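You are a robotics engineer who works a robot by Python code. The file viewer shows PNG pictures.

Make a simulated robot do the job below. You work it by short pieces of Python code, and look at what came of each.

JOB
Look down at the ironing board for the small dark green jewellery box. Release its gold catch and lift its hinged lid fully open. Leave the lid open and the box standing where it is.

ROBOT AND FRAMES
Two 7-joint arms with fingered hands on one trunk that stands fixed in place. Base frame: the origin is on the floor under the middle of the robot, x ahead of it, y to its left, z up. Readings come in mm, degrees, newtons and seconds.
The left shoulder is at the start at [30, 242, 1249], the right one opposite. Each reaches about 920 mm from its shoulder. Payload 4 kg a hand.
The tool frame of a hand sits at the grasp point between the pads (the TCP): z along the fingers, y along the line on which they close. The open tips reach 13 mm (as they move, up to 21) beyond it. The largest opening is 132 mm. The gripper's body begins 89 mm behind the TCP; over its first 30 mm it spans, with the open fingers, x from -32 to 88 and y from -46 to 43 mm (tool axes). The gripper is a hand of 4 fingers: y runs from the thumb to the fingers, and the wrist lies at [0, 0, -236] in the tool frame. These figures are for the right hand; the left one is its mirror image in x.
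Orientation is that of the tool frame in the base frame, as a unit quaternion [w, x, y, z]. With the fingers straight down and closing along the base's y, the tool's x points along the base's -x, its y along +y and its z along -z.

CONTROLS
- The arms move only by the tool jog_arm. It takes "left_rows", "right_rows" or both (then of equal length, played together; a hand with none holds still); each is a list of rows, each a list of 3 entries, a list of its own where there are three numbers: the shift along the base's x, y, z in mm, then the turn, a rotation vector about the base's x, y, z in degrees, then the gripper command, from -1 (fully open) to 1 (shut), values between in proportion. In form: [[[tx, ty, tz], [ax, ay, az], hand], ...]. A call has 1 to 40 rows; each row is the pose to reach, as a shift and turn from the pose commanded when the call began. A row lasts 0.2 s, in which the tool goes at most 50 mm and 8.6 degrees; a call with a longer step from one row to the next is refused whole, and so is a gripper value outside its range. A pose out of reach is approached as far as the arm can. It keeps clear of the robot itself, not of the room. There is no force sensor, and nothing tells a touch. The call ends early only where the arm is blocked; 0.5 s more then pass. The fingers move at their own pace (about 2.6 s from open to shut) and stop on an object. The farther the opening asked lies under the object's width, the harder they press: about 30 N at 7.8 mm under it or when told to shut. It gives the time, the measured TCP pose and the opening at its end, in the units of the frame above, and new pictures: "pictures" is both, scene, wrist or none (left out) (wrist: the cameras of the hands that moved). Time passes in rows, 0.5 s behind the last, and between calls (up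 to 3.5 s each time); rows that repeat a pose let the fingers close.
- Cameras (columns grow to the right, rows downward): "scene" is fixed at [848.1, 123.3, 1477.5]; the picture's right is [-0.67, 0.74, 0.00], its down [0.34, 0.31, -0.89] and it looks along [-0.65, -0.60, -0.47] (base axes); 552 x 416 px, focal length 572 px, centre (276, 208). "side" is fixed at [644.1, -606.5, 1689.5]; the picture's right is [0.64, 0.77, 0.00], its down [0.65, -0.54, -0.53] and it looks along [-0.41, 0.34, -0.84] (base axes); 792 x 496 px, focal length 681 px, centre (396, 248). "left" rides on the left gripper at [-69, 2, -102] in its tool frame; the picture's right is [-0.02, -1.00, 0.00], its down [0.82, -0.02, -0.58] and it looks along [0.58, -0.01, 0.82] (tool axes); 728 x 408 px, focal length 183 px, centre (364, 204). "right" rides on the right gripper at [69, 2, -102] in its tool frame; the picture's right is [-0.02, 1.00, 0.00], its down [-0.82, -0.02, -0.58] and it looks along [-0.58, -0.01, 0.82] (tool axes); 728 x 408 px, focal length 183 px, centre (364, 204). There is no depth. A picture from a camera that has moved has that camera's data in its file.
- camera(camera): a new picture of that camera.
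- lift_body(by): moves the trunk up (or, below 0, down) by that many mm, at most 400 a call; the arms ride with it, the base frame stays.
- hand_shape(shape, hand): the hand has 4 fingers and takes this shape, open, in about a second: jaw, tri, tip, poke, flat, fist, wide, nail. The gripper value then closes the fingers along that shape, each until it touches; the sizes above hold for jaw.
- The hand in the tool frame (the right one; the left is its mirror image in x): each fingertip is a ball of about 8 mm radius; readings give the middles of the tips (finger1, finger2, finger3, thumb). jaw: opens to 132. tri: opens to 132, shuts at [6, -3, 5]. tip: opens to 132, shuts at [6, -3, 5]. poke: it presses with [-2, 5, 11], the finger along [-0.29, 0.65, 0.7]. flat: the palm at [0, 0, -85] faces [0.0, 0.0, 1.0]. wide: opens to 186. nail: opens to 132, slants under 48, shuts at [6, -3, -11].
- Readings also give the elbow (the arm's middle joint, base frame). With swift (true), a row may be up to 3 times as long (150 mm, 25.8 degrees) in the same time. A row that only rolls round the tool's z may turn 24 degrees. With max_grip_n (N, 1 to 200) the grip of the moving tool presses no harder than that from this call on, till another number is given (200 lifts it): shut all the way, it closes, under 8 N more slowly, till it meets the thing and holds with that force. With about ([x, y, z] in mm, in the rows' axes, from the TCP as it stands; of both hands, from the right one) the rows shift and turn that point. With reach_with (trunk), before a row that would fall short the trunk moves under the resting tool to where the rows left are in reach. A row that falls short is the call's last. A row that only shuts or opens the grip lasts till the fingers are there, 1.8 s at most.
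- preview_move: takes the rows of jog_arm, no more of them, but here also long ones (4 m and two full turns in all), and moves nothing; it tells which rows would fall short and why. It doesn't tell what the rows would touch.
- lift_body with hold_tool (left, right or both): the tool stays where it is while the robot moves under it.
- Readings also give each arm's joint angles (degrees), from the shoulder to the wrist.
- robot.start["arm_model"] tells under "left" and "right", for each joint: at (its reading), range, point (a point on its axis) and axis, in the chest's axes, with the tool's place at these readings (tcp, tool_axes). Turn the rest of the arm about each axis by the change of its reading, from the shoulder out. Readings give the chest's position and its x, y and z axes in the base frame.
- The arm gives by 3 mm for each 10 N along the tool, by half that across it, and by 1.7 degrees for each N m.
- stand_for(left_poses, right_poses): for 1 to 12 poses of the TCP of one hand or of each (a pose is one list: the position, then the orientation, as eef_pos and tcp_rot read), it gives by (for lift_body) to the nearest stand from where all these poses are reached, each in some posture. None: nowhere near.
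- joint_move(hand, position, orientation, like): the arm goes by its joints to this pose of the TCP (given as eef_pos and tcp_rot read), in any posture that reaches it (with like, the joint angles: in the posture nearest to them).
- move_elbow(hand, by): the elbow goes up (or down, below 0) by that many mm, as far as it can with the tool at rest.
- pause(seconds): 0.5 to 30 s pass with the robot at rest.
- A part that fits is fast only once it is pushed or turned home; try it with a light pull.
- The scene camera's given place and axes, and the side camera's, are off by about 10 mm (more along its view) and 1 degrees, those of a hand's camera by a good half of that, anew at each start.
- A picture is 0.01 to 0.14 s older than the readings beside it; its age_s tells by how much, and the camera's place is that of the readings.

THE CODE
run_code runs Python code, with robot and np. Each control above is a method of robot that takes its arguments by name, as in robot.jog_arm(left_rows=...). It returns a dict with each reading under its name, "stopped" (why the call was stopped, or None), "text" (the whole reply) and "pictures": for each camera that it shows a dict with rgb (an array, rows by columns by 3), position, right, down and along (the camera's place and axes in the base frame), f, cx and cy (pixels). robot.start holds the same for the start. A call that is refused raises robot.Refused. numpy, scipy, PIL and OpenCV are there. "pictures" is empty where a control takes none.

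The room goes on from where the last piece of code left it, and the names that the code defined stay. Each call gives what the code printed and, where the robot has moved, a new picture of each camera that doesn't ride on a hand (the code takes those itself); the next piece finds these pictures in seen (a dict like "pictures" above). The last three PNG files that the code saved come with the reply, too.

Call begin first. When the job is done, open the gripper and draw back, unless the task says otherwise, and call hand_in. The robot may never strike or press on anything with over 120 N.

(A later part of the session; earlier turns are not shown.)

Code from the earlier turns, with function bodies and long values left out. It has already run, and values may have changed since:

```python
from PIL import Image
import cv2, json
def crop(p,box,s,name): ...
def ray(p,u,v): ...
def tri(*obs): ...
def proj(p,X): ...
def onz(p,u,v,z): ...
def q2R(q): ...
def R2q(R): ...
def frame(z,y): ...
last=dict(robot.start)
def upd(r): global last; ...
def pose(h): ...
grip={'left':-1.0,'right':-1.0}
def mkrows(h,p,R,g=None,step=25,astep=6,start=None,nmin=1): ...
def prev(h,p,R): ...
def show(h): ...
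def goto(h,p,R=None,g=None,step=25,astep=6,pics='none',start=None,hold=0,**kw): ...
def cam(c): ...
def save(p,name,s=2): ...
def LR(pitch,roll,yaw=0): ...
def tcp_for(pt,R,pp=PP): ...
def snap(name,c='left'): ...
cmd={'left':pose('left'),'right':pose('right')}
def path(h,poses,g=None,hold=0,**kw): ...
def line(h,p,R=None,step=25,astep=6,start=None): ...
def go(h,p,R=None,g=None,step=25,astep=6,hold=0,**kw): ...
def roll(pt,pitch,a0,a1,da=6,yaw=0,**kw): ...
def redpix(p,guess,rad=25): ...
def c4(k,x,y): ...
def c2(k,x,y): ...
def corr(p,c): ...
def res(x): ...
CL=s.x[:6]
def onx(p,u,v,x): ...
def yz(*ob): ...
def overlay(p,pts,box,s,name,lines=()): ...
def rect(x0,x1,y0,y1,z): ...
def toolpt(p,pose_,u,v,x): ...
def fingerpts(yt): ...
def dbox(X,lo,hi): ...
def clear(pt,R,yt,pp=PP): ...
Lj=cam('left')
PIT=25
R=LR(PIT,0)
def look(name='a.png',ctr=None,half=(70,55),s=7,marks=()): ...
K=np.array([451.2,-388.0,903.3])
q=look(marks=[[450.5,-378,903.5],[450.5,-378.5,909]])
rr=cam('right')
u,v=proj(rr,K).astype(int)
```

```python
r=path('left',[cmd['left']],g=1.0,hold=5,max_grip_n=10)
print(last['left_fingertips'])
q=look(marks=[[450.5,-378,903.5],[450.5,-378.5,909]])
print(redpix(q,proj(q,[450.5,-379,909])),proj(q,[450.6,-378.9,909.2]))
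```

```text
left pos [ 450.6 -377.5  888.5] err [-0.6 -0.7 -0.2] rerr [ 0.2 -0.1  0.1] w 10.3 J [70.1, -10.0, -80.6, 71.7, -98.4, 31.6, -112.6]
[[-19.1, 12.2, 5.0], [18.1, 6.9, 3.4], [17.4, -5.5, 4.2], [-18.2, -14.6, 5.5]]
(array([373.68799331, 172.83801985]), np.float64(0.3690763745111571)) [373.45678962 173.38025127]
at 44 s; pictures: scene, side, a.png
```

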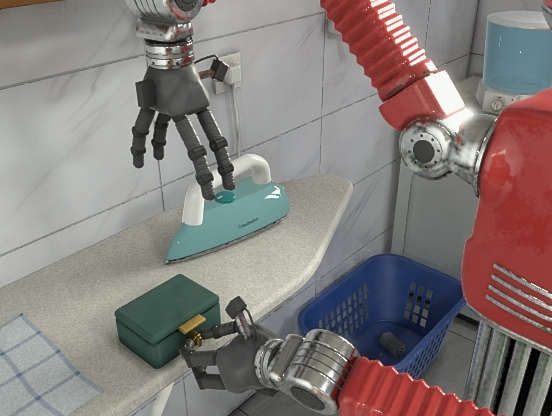

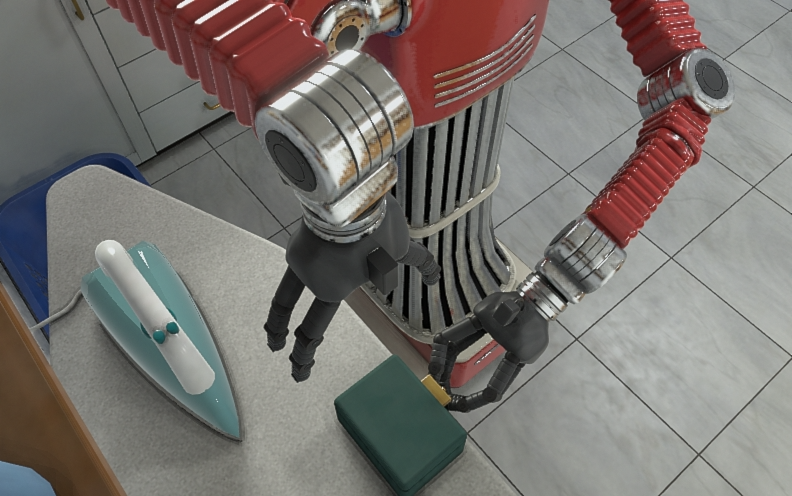

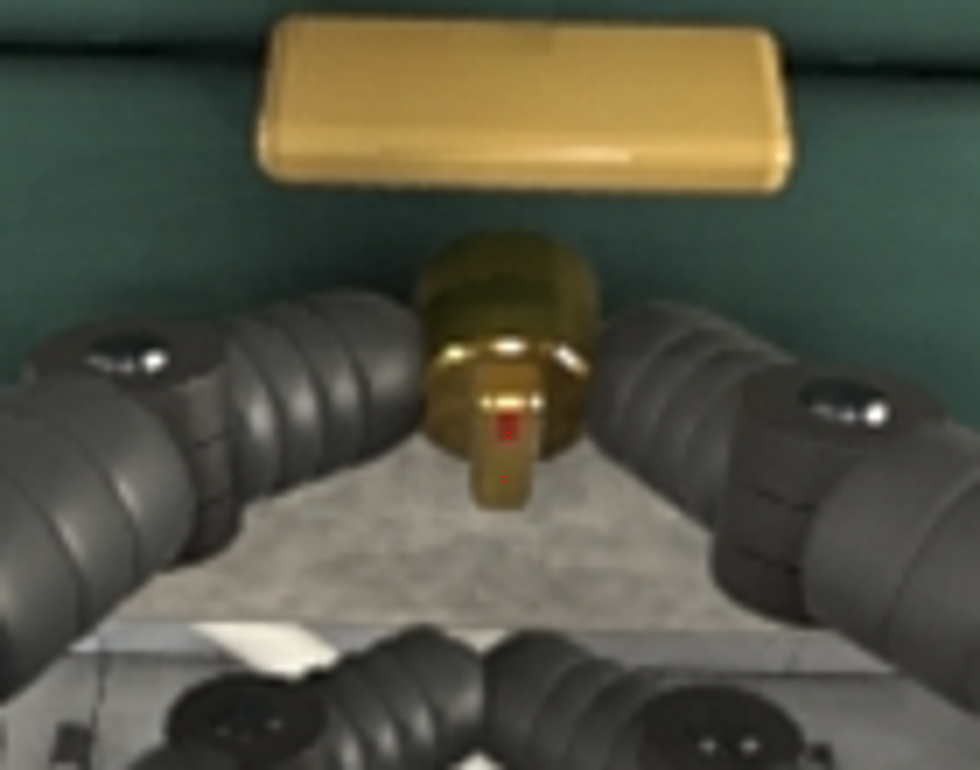

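```python
def rect_view(q,name,s=10,y=-378.5,half=(40,35)):
    # front-on warp of plane y=const
    xs=450.5-(np.arange(2*half[0]*s)/s-half[0]); zs=908-(np.arange(2*half[1]*s)/s-half[1])
    XX,ZZ=np.meshgrid(xs,zs); d=np.stack([XX,np.full_like(XX,y),ZZ],-1)-q['position']; z=d@q['along']
    u=q['cx']+q['f']*(d@q['right'])/z-.5; v=q['cy']+q['f']*(d@q['down'])/z-.5
    im=cv2.remap(np.asarray(q['rgb']),u.astype('f4'),v.astype('f4'),cv2.INTER_CUBIC)
    Image.fromarray(im).save(name)
roll(K,PIT,0,-14,da=3,hold=1)
print(last['left_fingertips'])
q=look(half=(110,80),s=5); rect_view(q,'b.png')
```

```text
left pos [ 454.1 -376.4  889.3] err [-0.6  0.4  0.2] rerr [-0.  -0.4  0. ] w 10.1 J [71.1, -8.8, -84.2, 76.3, -115.8, 27.1, -106.5]
[[-19.1, 12.2, 5.0], [18.1, 6.9, 3.4], [17.4, -5.5, 4.2], [-19.2, -15.0, 4.4]]
at 46 s; pictures: scene, side, a.png, b.png
```

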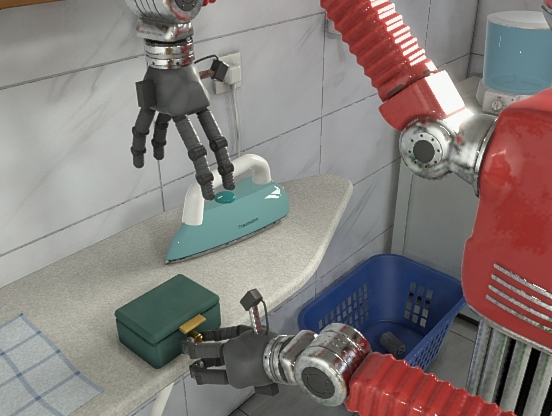

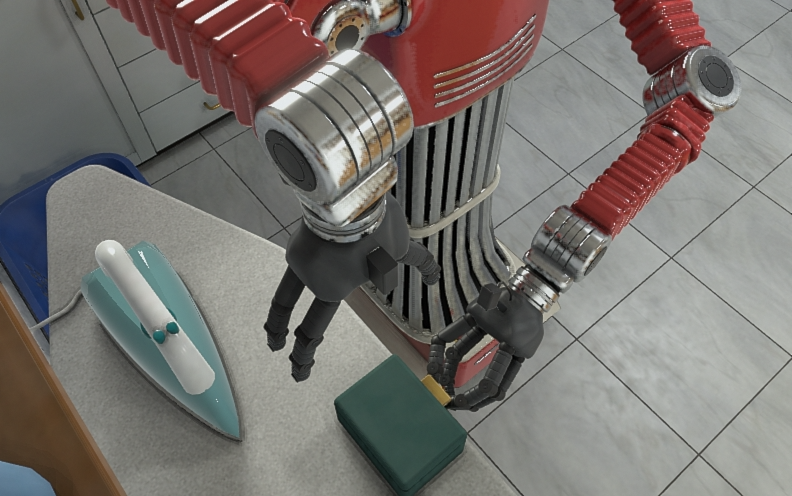

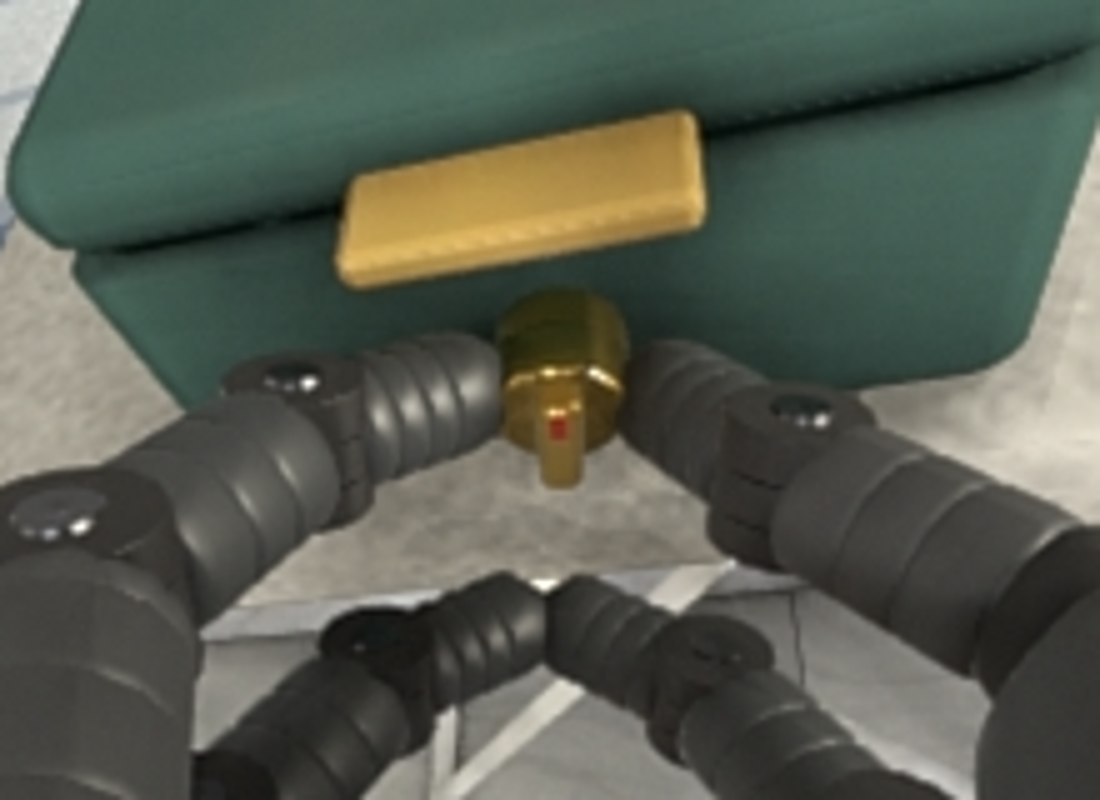

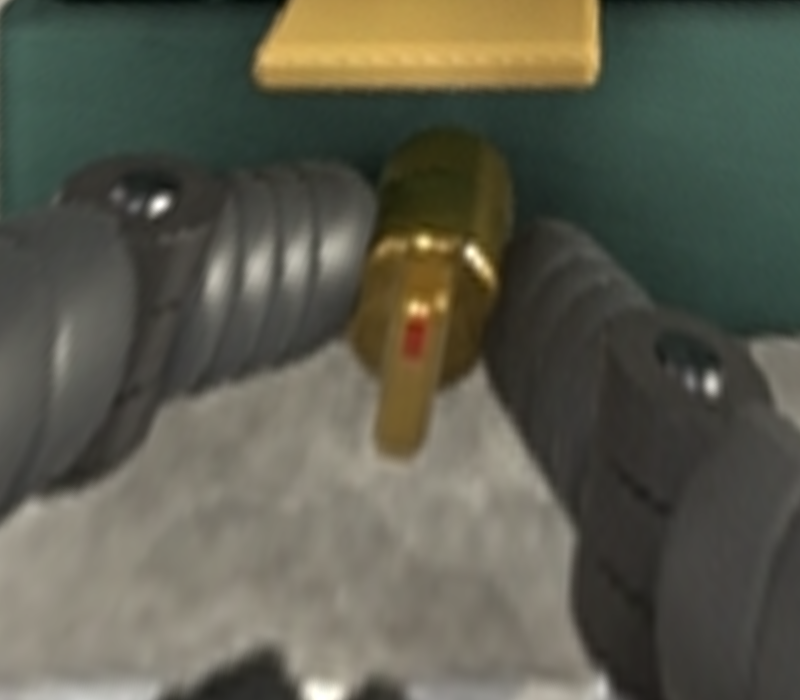

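```python
roll(K,PIT,-14,-28,da=3,hold=1)
print(last['left_fingertips'])
q=look(half=(110,80),s=5); rect_view(q,'b.png')
```

```text
left pos [ 458.  -377.   891.5] err [-0.1 -0.2  1.1] rerr [ 0.  -0.4 -0.2] w 10.1 J [68.9, -8.4, -84.2, 79.4, -134.5, 27.0, -103.5]
[[-19.1, 12.2, 5.0], [18.1, 6.9, 3.4], [17.4, -5.5, 4.2], [-19.2, -15.0, 4.4]]
at 47 s; pictures: scene, side, a.png, b.png
```

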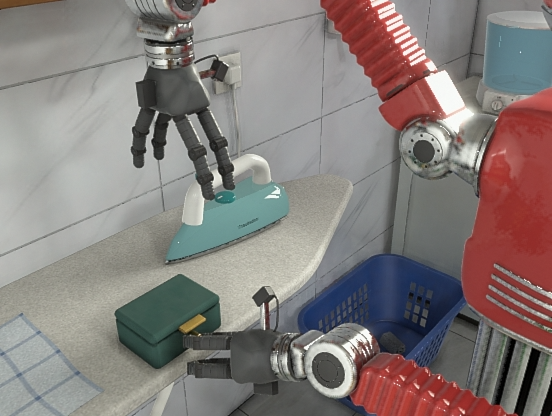

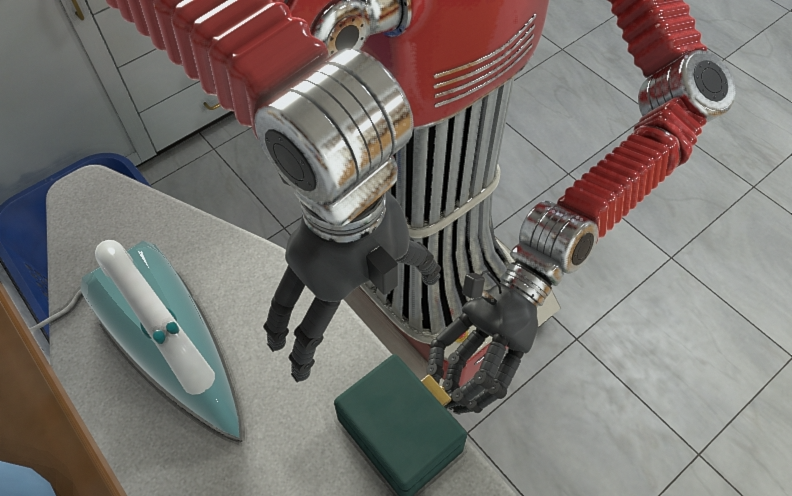

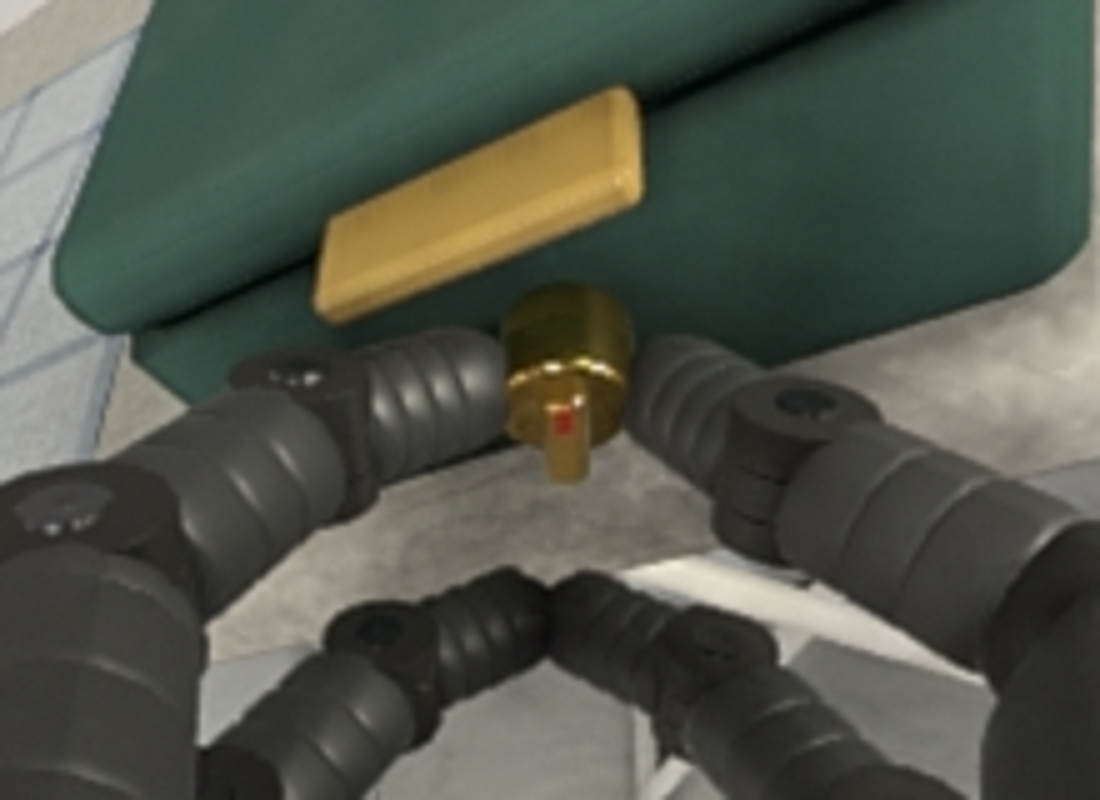

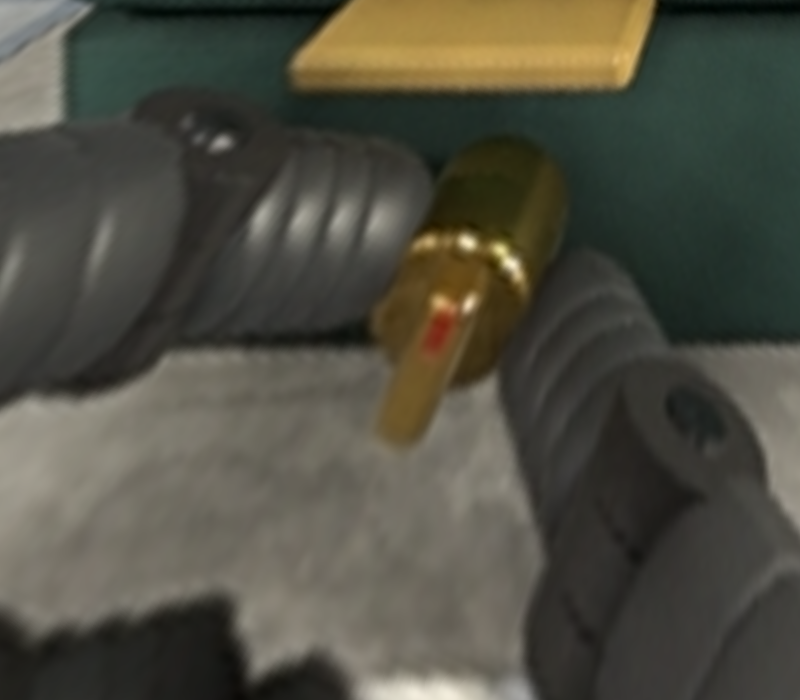

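```python
path('left',[cmd['left']],g=0.66,hold=3)
print(last['left_fingertips'])
roll(K,PIT,-28,0,da=5,hold=1)
q=look(half=(110,80),s=5); rect_view(q,'b.png')
```

```text
left pos [ 458.3 -377.2  891.5] err [ 0.2 -0.4  1.1] rerr [ 0.1 -0.4 -0.1] w 22.1 J [68.8, -8.4, -84.1, 79.4, -134.5, 27.0, -103.6]
[[-17.5, 19.2, 5.8], [17.9, 19.7, 4.9], [17.9, -19.3, 5.1], [-19.1, -18.2, 5.1]]
left pos [ 449.8 -377.   889.3] err [-1.4 -0.2  0.6] rerr [ 0.1 -0.3 -0. ] w 22.2 J [71.1, -9.8, -82.0, 72.0, -97.9, 30.4, -111.8]
at 51 s; pictures: scene, side, a.png, b.png
```

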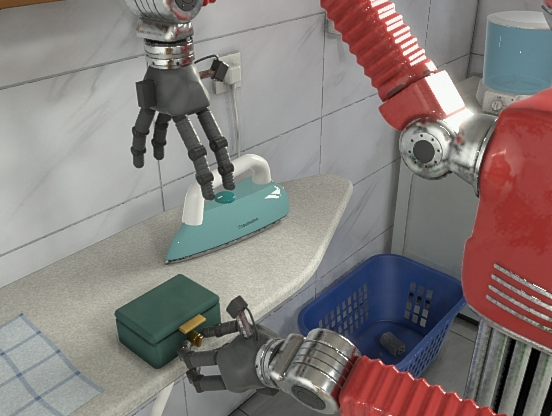

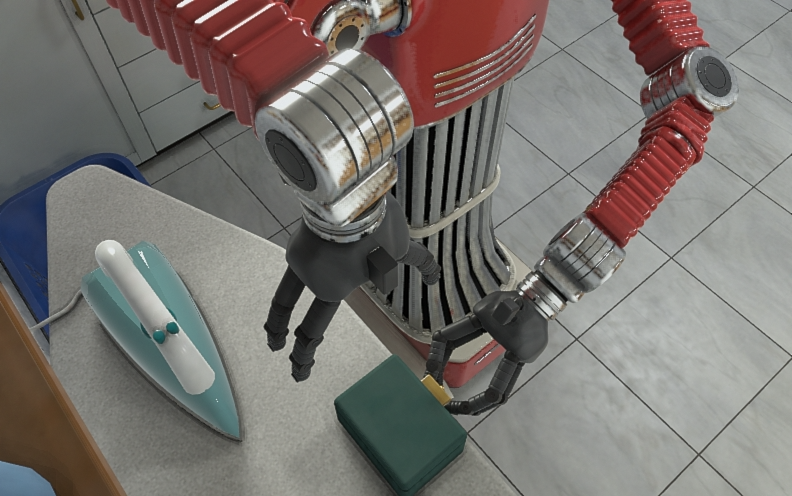

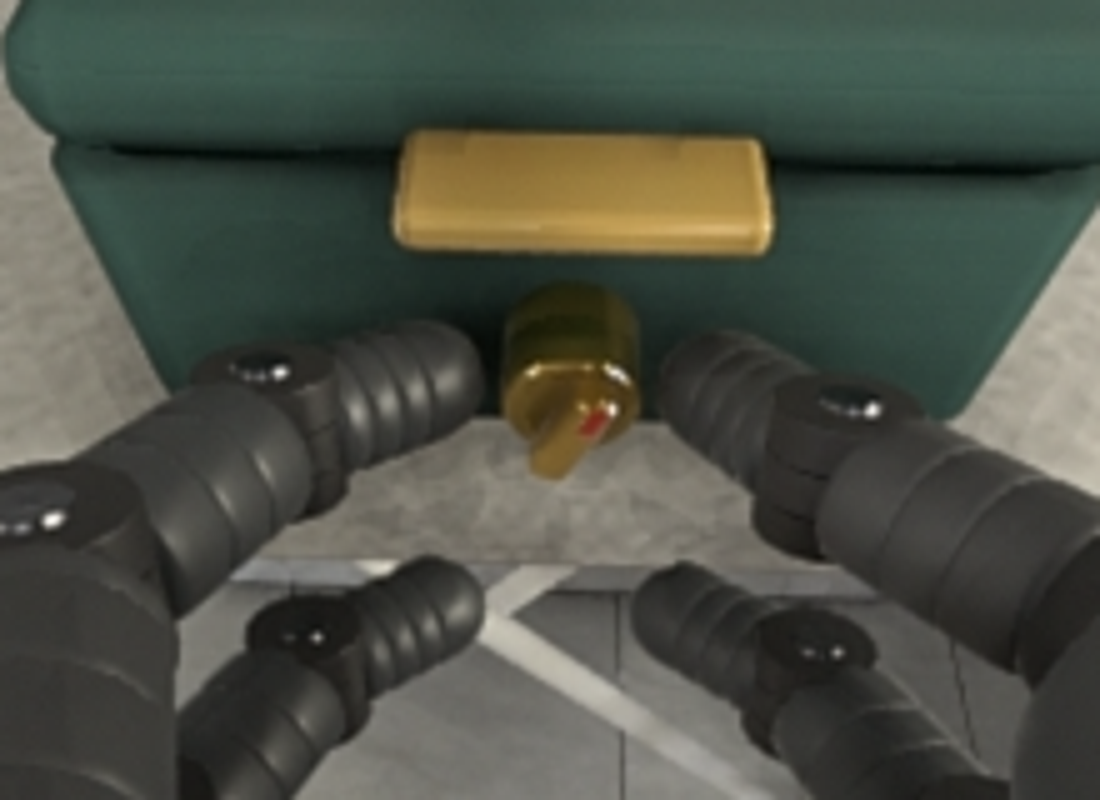

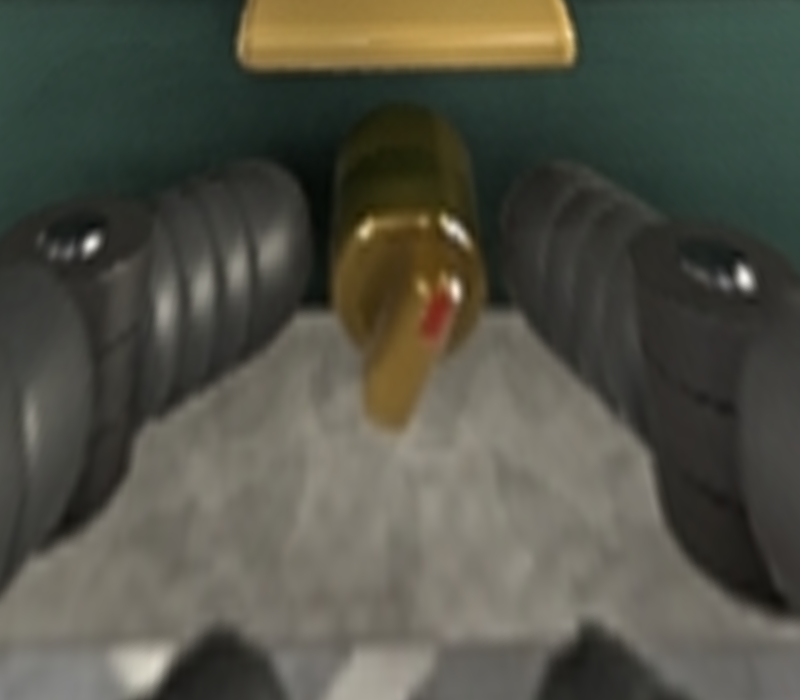

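```python
K=np.array([451.0,-389.2,903.3])
roll(K,PIT,0,25,da=5,hold=1)
q=look(name='c.png',half=(110,80),s=5)
path('left',[cmd['left']],g=1.0,hold=5,max_grip_n=10)
print(last['left_fingertips'])
roll(K,PIT,25,-25,da=3,hold=1)
print(last['left_fingertips'])
q=look(half=(110,80),s=5); rect_view(q,'b.png')
```

```text
left pos [ 444.  -376.8  890.4] err [-0.8  1.2  0.4] rerr [ 0.3 -0.1 -0. ] w 22.2 J [67.2, -13.1, -73.7, 62.2, -78.9, 41.7, -114.5]
left pos [ 443.5 -379.4  891.2] err [-1.3 -1.4  1.2] rerr [ 0.3 -0.1 -0.2] w 9.1 J [67.3, -13.3, -73.8, 62.1, -79.0, 41.7, -114.5]
[[-18.4, 13.7, 4.8], [18.1, 4.8, 5.1], [18.1, -4.9, 5.3], [-18.9, -13.9, 4.8]]
left pos [ 455.7 -378.9  890.8] err [-1.5 -0.9  0.8] rerr [ 0.2  0.  -0.1] w 9.0 J [71.4, -8.6, -86.3, 78.6, -130.6, 25.7, -100.9]
[[-18.4, 13.7, 4.8], [18.1, 4.8, 5.1], [18.1, -4.9, 5.3], [-18.9, -13.9, 4.8]]
at 58 s; pictures: scene, side, c.png, a.png, b.png
```

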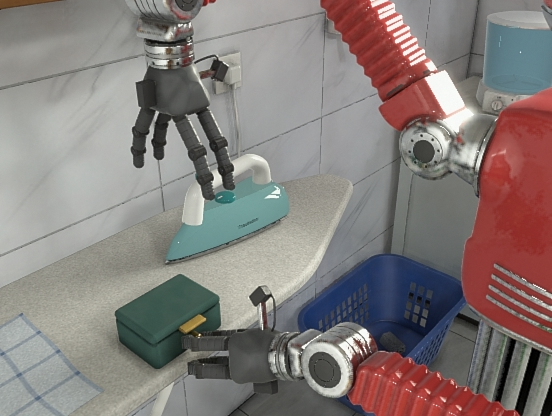

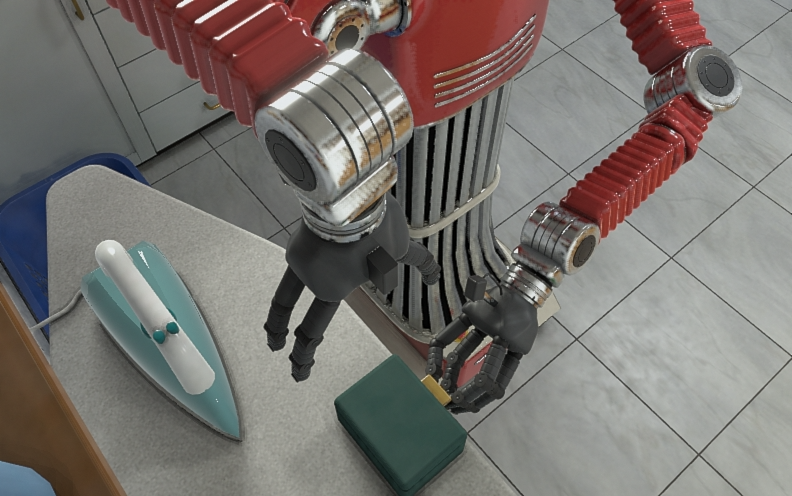

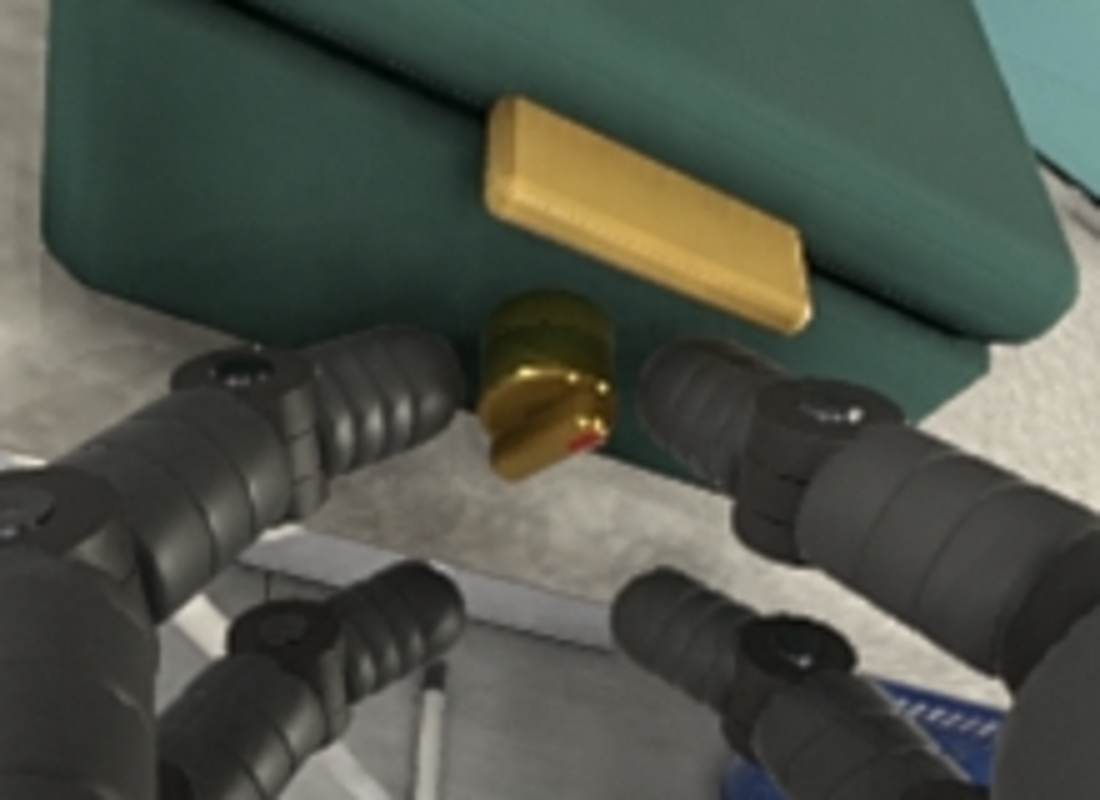

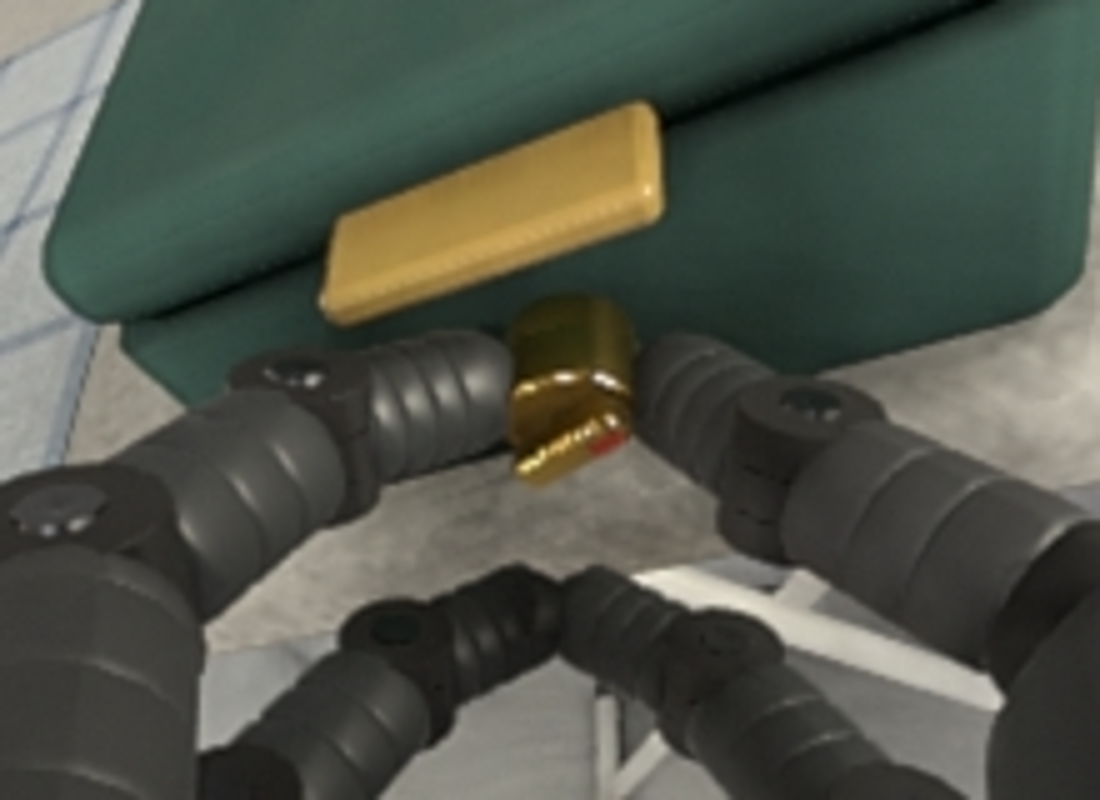

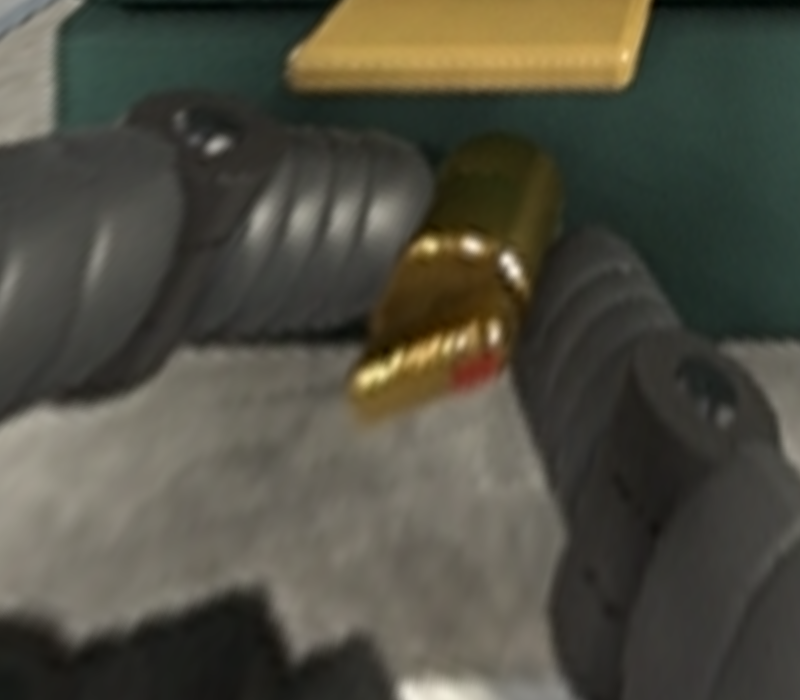

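```python
path('left',[cmd['left']],g=0.66,hold=3)
roll(K,PIT,-25,14,da=5,hold=1)
path('left',[cmd['left']],g=1.0,hold=5,max_grip_n=10)
print(last['left_fingertips'])
roll(K,PIT,14,0,da=3,hold=1)
q=look(half=(110,80),s=5); rect_view(q,'c.png')
roll(K,PIT,0,-12,da=3,hold=1)
print(last['left_fingertips'])
q=look(half=(110,80),s=5); rect_view(q,'b.png')
```

```text
left pos [ 455.9 -379.   890.7] err [-1.3 -1.   0.7] rerr [ 0.2 -0.  -0. ] w 23.2 J [71.4, -8.6, -86.3, 78.6, -130.6, 25.7, -100.9]
left pos [ 446.4 -379.8  890.5] err [-1.1 -1.8  1.4] rerr [ 0.1 -0.2 -0.1] w 23.2 J [70.3, -11.3, -79.3, 66.6, -83.4, 35.0, -115.0]
left pos [ 446.5 -379.8  890.2] err [-1.  -1.8  1.1] rerr [ 0.  -0.2 -0.1] w 9.2 J [70.3, -11.3, -79.3, 66.7, -83.5, 34.9, -115.0]
[[-18.2, 14.2, 5.1], [18.1, 4.8, 3.7], [18.1, -3.8, 4.4], [-18.5, -14.0, 5.6]]
left pos [ 449.2 -378.4  890.5] err [-1.8 -0.4  1.8] rerr [ 0.  -0.  -0.1] w 9.1 J [73.1, -9.8, -84.4, 71.6, -94.8, 28.2, -111.9]
left pos [ 453.3 -380.2  889.7] err [-0.7 -2.2  0.7] rerr [ 0.1 -0.1 -0.4] w 9.1 J [74.7, -8.9, -88.0, 75.2, -110.0, 24.0, -105.2]
[[-18.2, 14.2, 5.1], [18.1, 4.8, 3.7], [18.1, -3.8, 4.4], [-18.5, -14.0, 5.6]]
at 66 s; pictures: scene, side, c.png, a.png, b.png
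```

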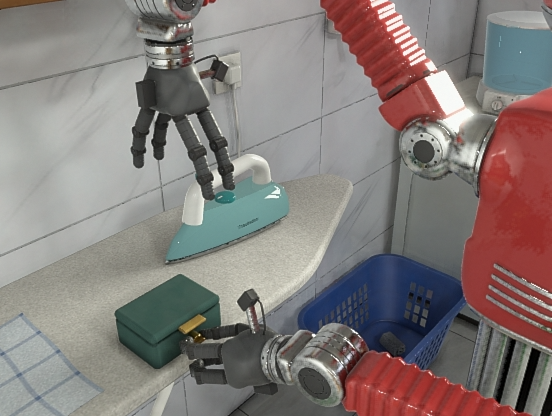

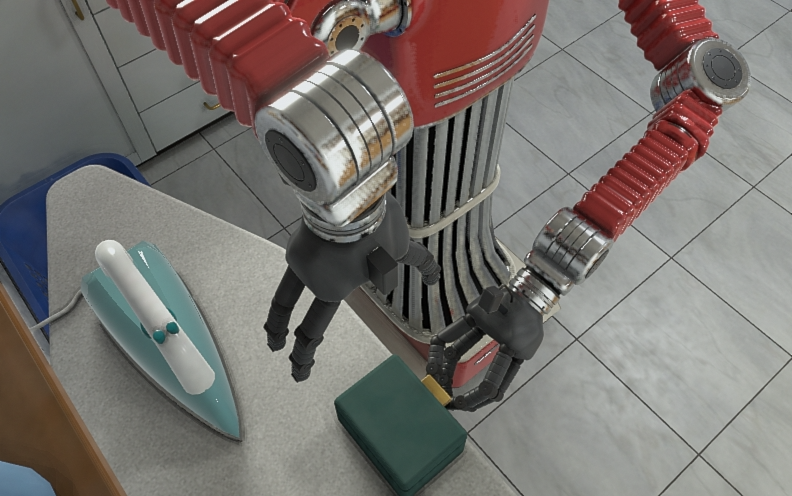

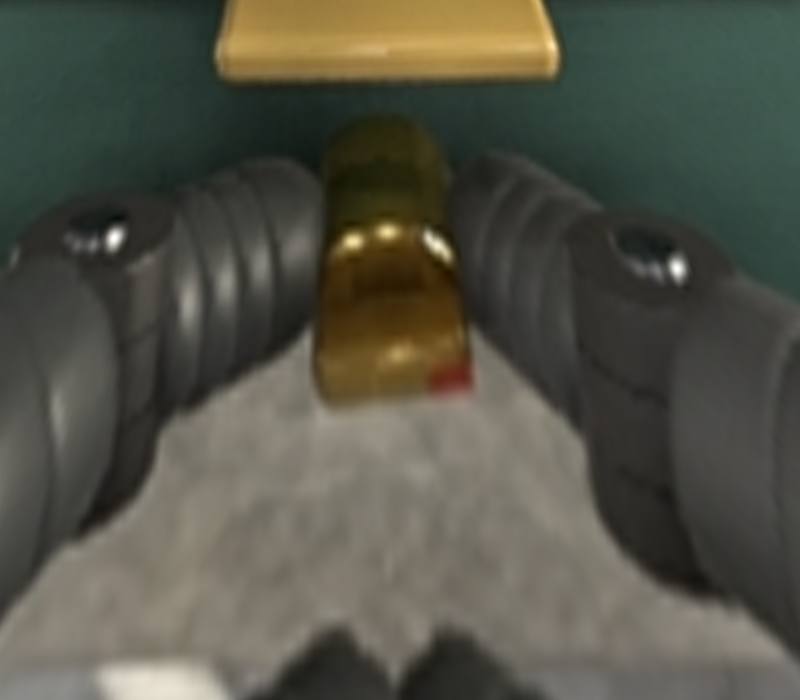

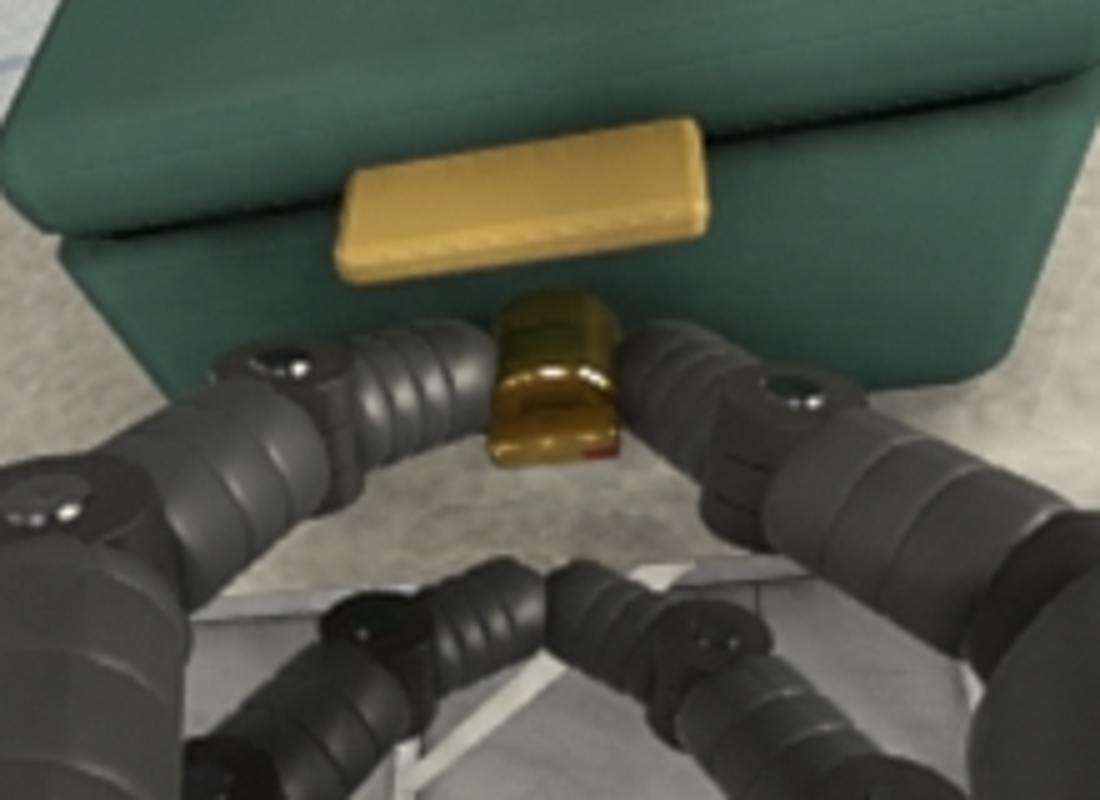

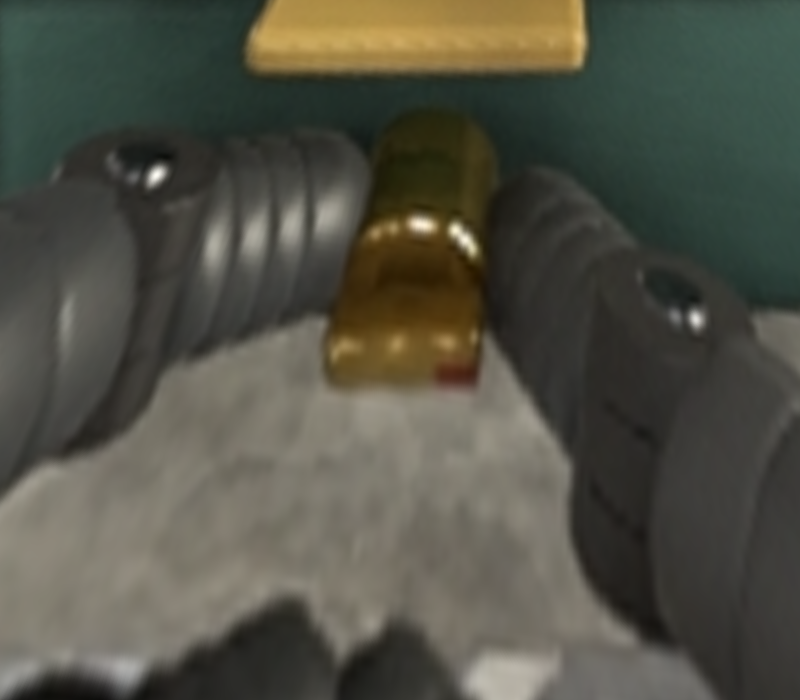

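```python
path('left',[cmd['left']],g=0.6,hold=3)
R=LR(PIT,-12); go('left',tcp_for(K+[0,25,0],R),R,step=8)
R=LR(20,0); go('left',tcp_for([450.5,-362,915],R),R,step=8,astep=4,hold=2)
q=look(ctr=[450.5,-392,922],half=(110,80),s=6,marks=[[469.7,-387.8,928.5],[431.4,-387.6,928.9],[469.4,-401.9,928.9],[431.5,-402,929.2],[450.5,-378,903.5]]); rect_view(q,'b.png')
```

```text
left pos [ 453.4 -380.3  889.8] err [-0.6 -2.3  0.8] rerr [-0.1 -0.  -0.1] w 26.6 J [74.7, -9.0, -88.0, 75.2, -110.0, 24.0, -105.2]
left pos [ 452.9 -352.5  890. ] err [-1.1  0.5  1. ] rerr [ 0.4 -0.3 -0.2] w 26.6 J [75.3, -4.6, -88.6, 80.8, -112.6, 24.2, -101.7]
left pos [ 451.1 -351.1  901.4] err [0.6 1.  1.9] rerr [-0.1 -0.4  0.1] w 26.6 J [72.5, -3.8, -85.2, 78.5, -92.4, 22.8, -113.9]
at 70 s; pictures: scene, side, a.png, b.png
```

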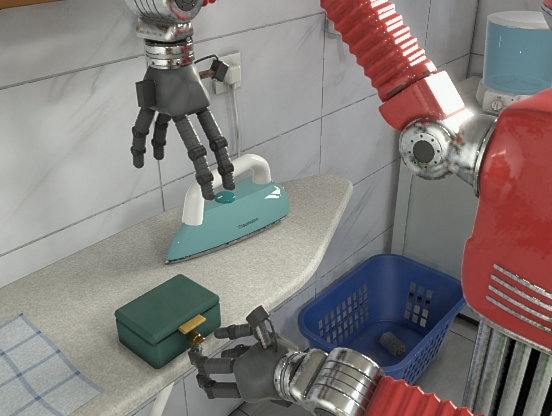

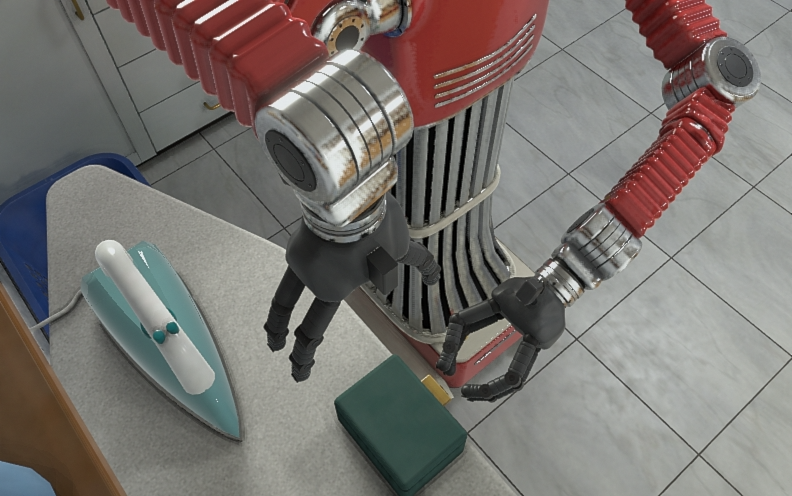

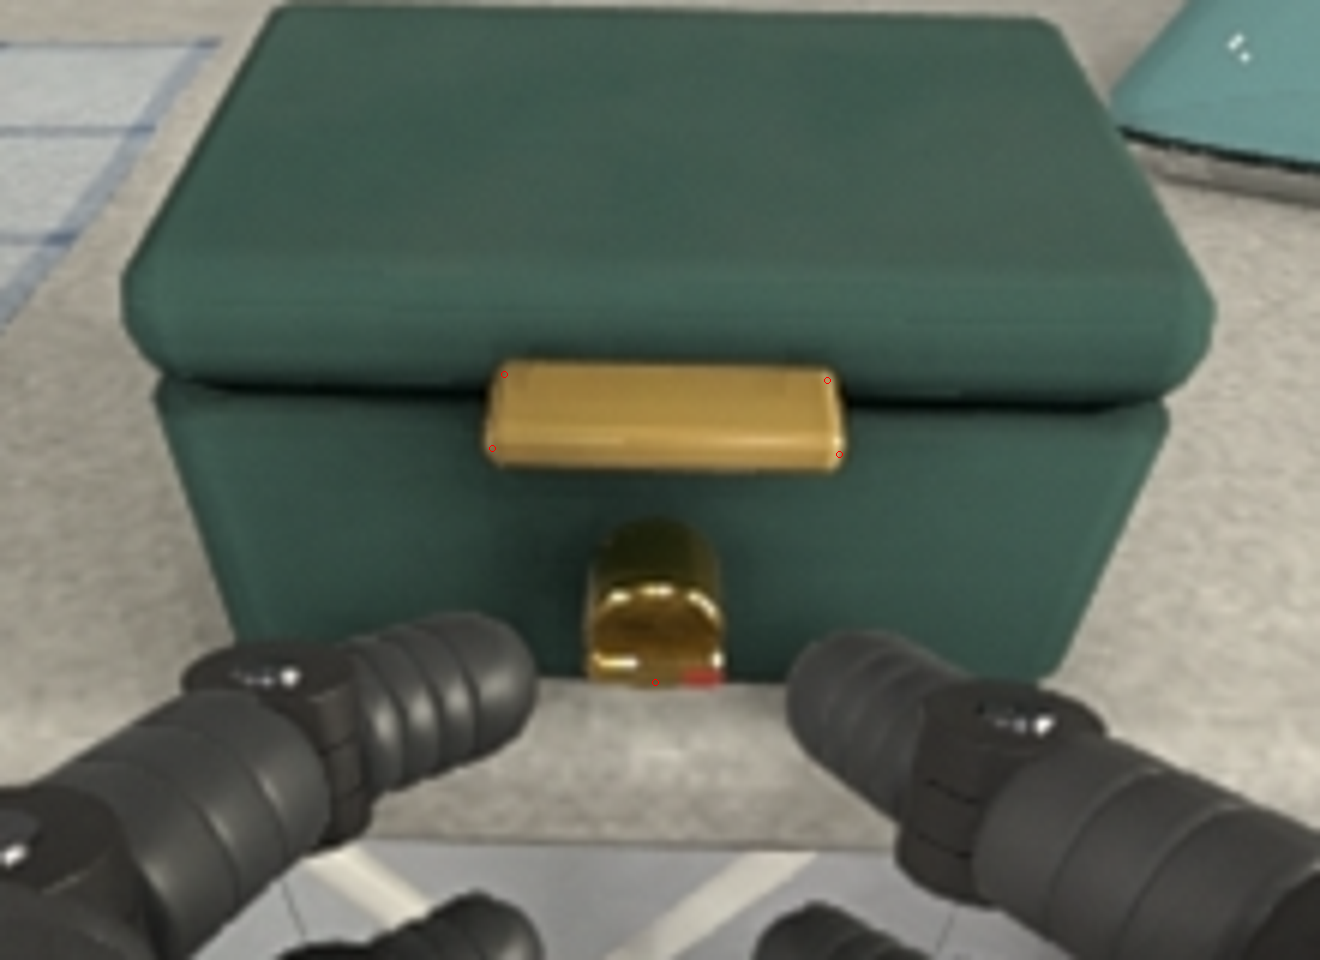

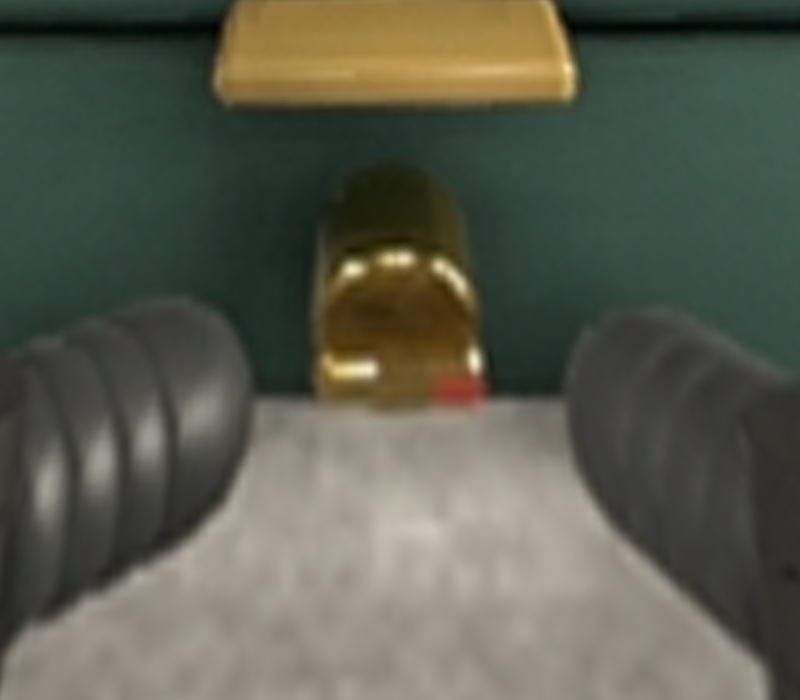

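```python
prev('right',[300,-450,1130],None)
HY,HZ=-491.0,926.0
def lidpt(th,r=99.0,off=-6.5,x=450.8):
    t=np.radians(th); return np.array([x,HY+r*np.cos(t)-off*np.sin(t),HZ+r*np.sin(t)+off*np.cos(t)])
def lidpose(th,pitch,yaw=0,**k):
    R=LR(pitch,0,yaw); return (tcp_for(lidpt(th,**k),R),R)
def prevpath(h,poses):
    p0,R0=cmd[h]
    rows=[[(np.array(p)-p0).tolist(),(R*R0.inv()).as_rotvec(degrees=True).tolist(),float(grip[h])] for p,R in poses]
    print(robot.preview_move(**{h+'_rows':rows})['text'])
prevpath('left',[lidpose(t,min(30,22+t)) for t in range(0,126,5)])
print([lidpt(t).round() for t in (0,45,90,110,120)])
```

```text
every row is in reach
right fingertips at the last pose, as now bent (base frame): [[280.0, -375.0, 1127.0], [316.0, -375.0, 1127.0], [316.0, -523.0, 1127.0], [280.0, -523.0, 1127.0]]
left hand would fall short: row 15, 16, 17, 18, 19, 20, 21, 22, 23, 24, 25, 26 (row 15: the arm would meet the robot's body; short by 7.0 mm and 0.0 degrees; no clear posture reaches the last pose from here; with reach_with the robot looks for a place from which the rows are in reach)
left fingertips at the last pose, as now bent (base frame): [[471.0, -544.0, 1011.0], [471.0, -527.0, 979.0], [429.0, -526.0, 980.0], [429.0, -544.0, 1011.0]]
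[array([ 451., -392.,  920.]), array([ 451., -416.,  991.]), array([ 451., -484., 1025.]), array([ 451., -519., 1021.]), array([ 451., -535., 1015.])]
at 70 s; pictures: scene, side
```

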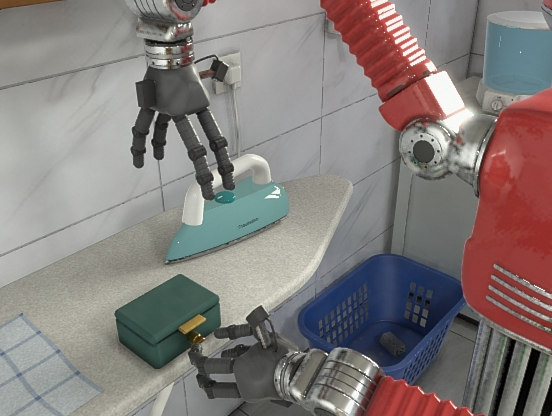

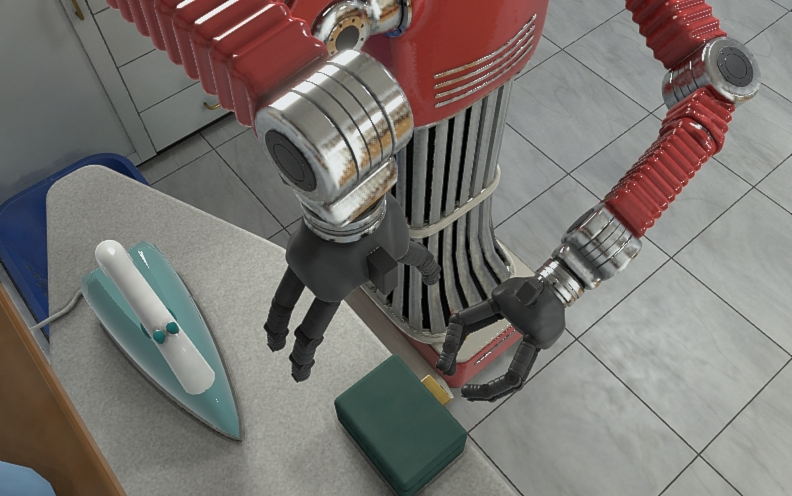

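```python
cmd['right']=pose('right')
go('right',[295,-450,1135],step=20)
for pit,yaw in [(30,0),(15,0),(5,0),(15,15),(15,-15)]:
    print(pit,yaw); prevpath('left',[lidpose(t,22+(pit-22)*min(1,t/60),yaw*min(1,t/60)) for t in range(0,126,5)])
for pit in (5,20):
    ps=[lidpose(t,22+(pit-22)*min(1,t/60)) for t in (0,45,90,120)]
    print(robot.stand_for(left_poses=[list(map(float,p))+R2q(R) for p,R in ps])['text'])
```

```text
right pos [ 293.  -449.3 1138.3] err [-2.   0.7  3.3] rerr [-0.  -0.1  0. ] w 131.8 J [32.9, 131.6, -9.3, 117.7, -47.0, 91.2, 104.7]
30 0
left hand would fall short: row 15, 16, 17, 18, 19, 20, 21, 22, 23, 24, 25, 26 (row 15: the arm would meet the robot's body; short by 7.0 mm and 0.0 degrees; no clear posture reaches the last pose from here; with reach_with the robot looks for a place from which the rows are in reach)
left fingertips at the last pose, as now bent (base frame): [[471.0, -544.0, 1011.0], [471.0, -527.0, 979.0], [429.0, -526.0, 980.0], [429.0, -544.0, 1011.0]]
15 0
left hand would fall short: row 17, 18, 19, 20, 21, 22, 23, 24, 25, 26 (row 17: the arm would meet the robot's body; short by 9.0 mm and 0.0 degrees; no clear posture reaches the last pose from here; with reach_with the robot looks for a place from which the rows are in reach)
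left fingertips at the last pose, as now bent (base frame): [[471.0, -544.0, 1011.0], [471.0, -536.0, 976.0], [429.0, -535.0, 976.0], [429.0, -544.0, 1011.0]]
5 0
left hand would fall short: row 16, 17, 18, 19, 20, 21, 22, 23, 24, 25, 26 (row 16: the arm would meet the robot's body; short by 9.0 mm and 0.0 degrees; no clear posture reaches the last pose from here; with reach_with the robot looks for a place from which the rows are in reach)
left fingertips at the last pose, as now bent (base frame): [[471.0, -544.0, 1011.0], [471.0, -542.0, 975.0], [429.0, -541.0, 975.0], [429.0, -544.0, 1011.0]]
15 15
left hand would fall short: row 16, 18, 19, 20, 21, 22, 23, 24, 25, 26 (row 16: the arm would meet the robot's body; short by 7.0 mm and 0.0 degrees; no clear posture reaches the last pose from here; with reach_with the robot looks for a place from which the rows are in reach)
left fingertips at the last pose, as now bent (base frame): [[470.0, -538.0, 1011.0], [468.0, -530.0, 976.0], [428.0, -540.0, 976.0], [430.0, -549.0, 1011.0]]
15 -15
left hand would fall short: row 12, 13, 14, 15, 16, 17, 18, 19, 20, 21, 22, 23, 24, 25, 26 (row 12: the arm would meet the robot's body; short by 7.0 mm and 1.0 degrees; no clear posture reaches the last pose from here; with reach_with the robot looks for a place from which the rows are in reach)
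left fingertips at the last pose, as now bent (base frame): [[470.0, -549.0, 1011.0], [472.0, -541.0, 976.0], [432.0, -529.0, 976.0], [429.0, -539.0, 1011.0]]
by: None
by: None
at 73 s; pictures: scene, side
```

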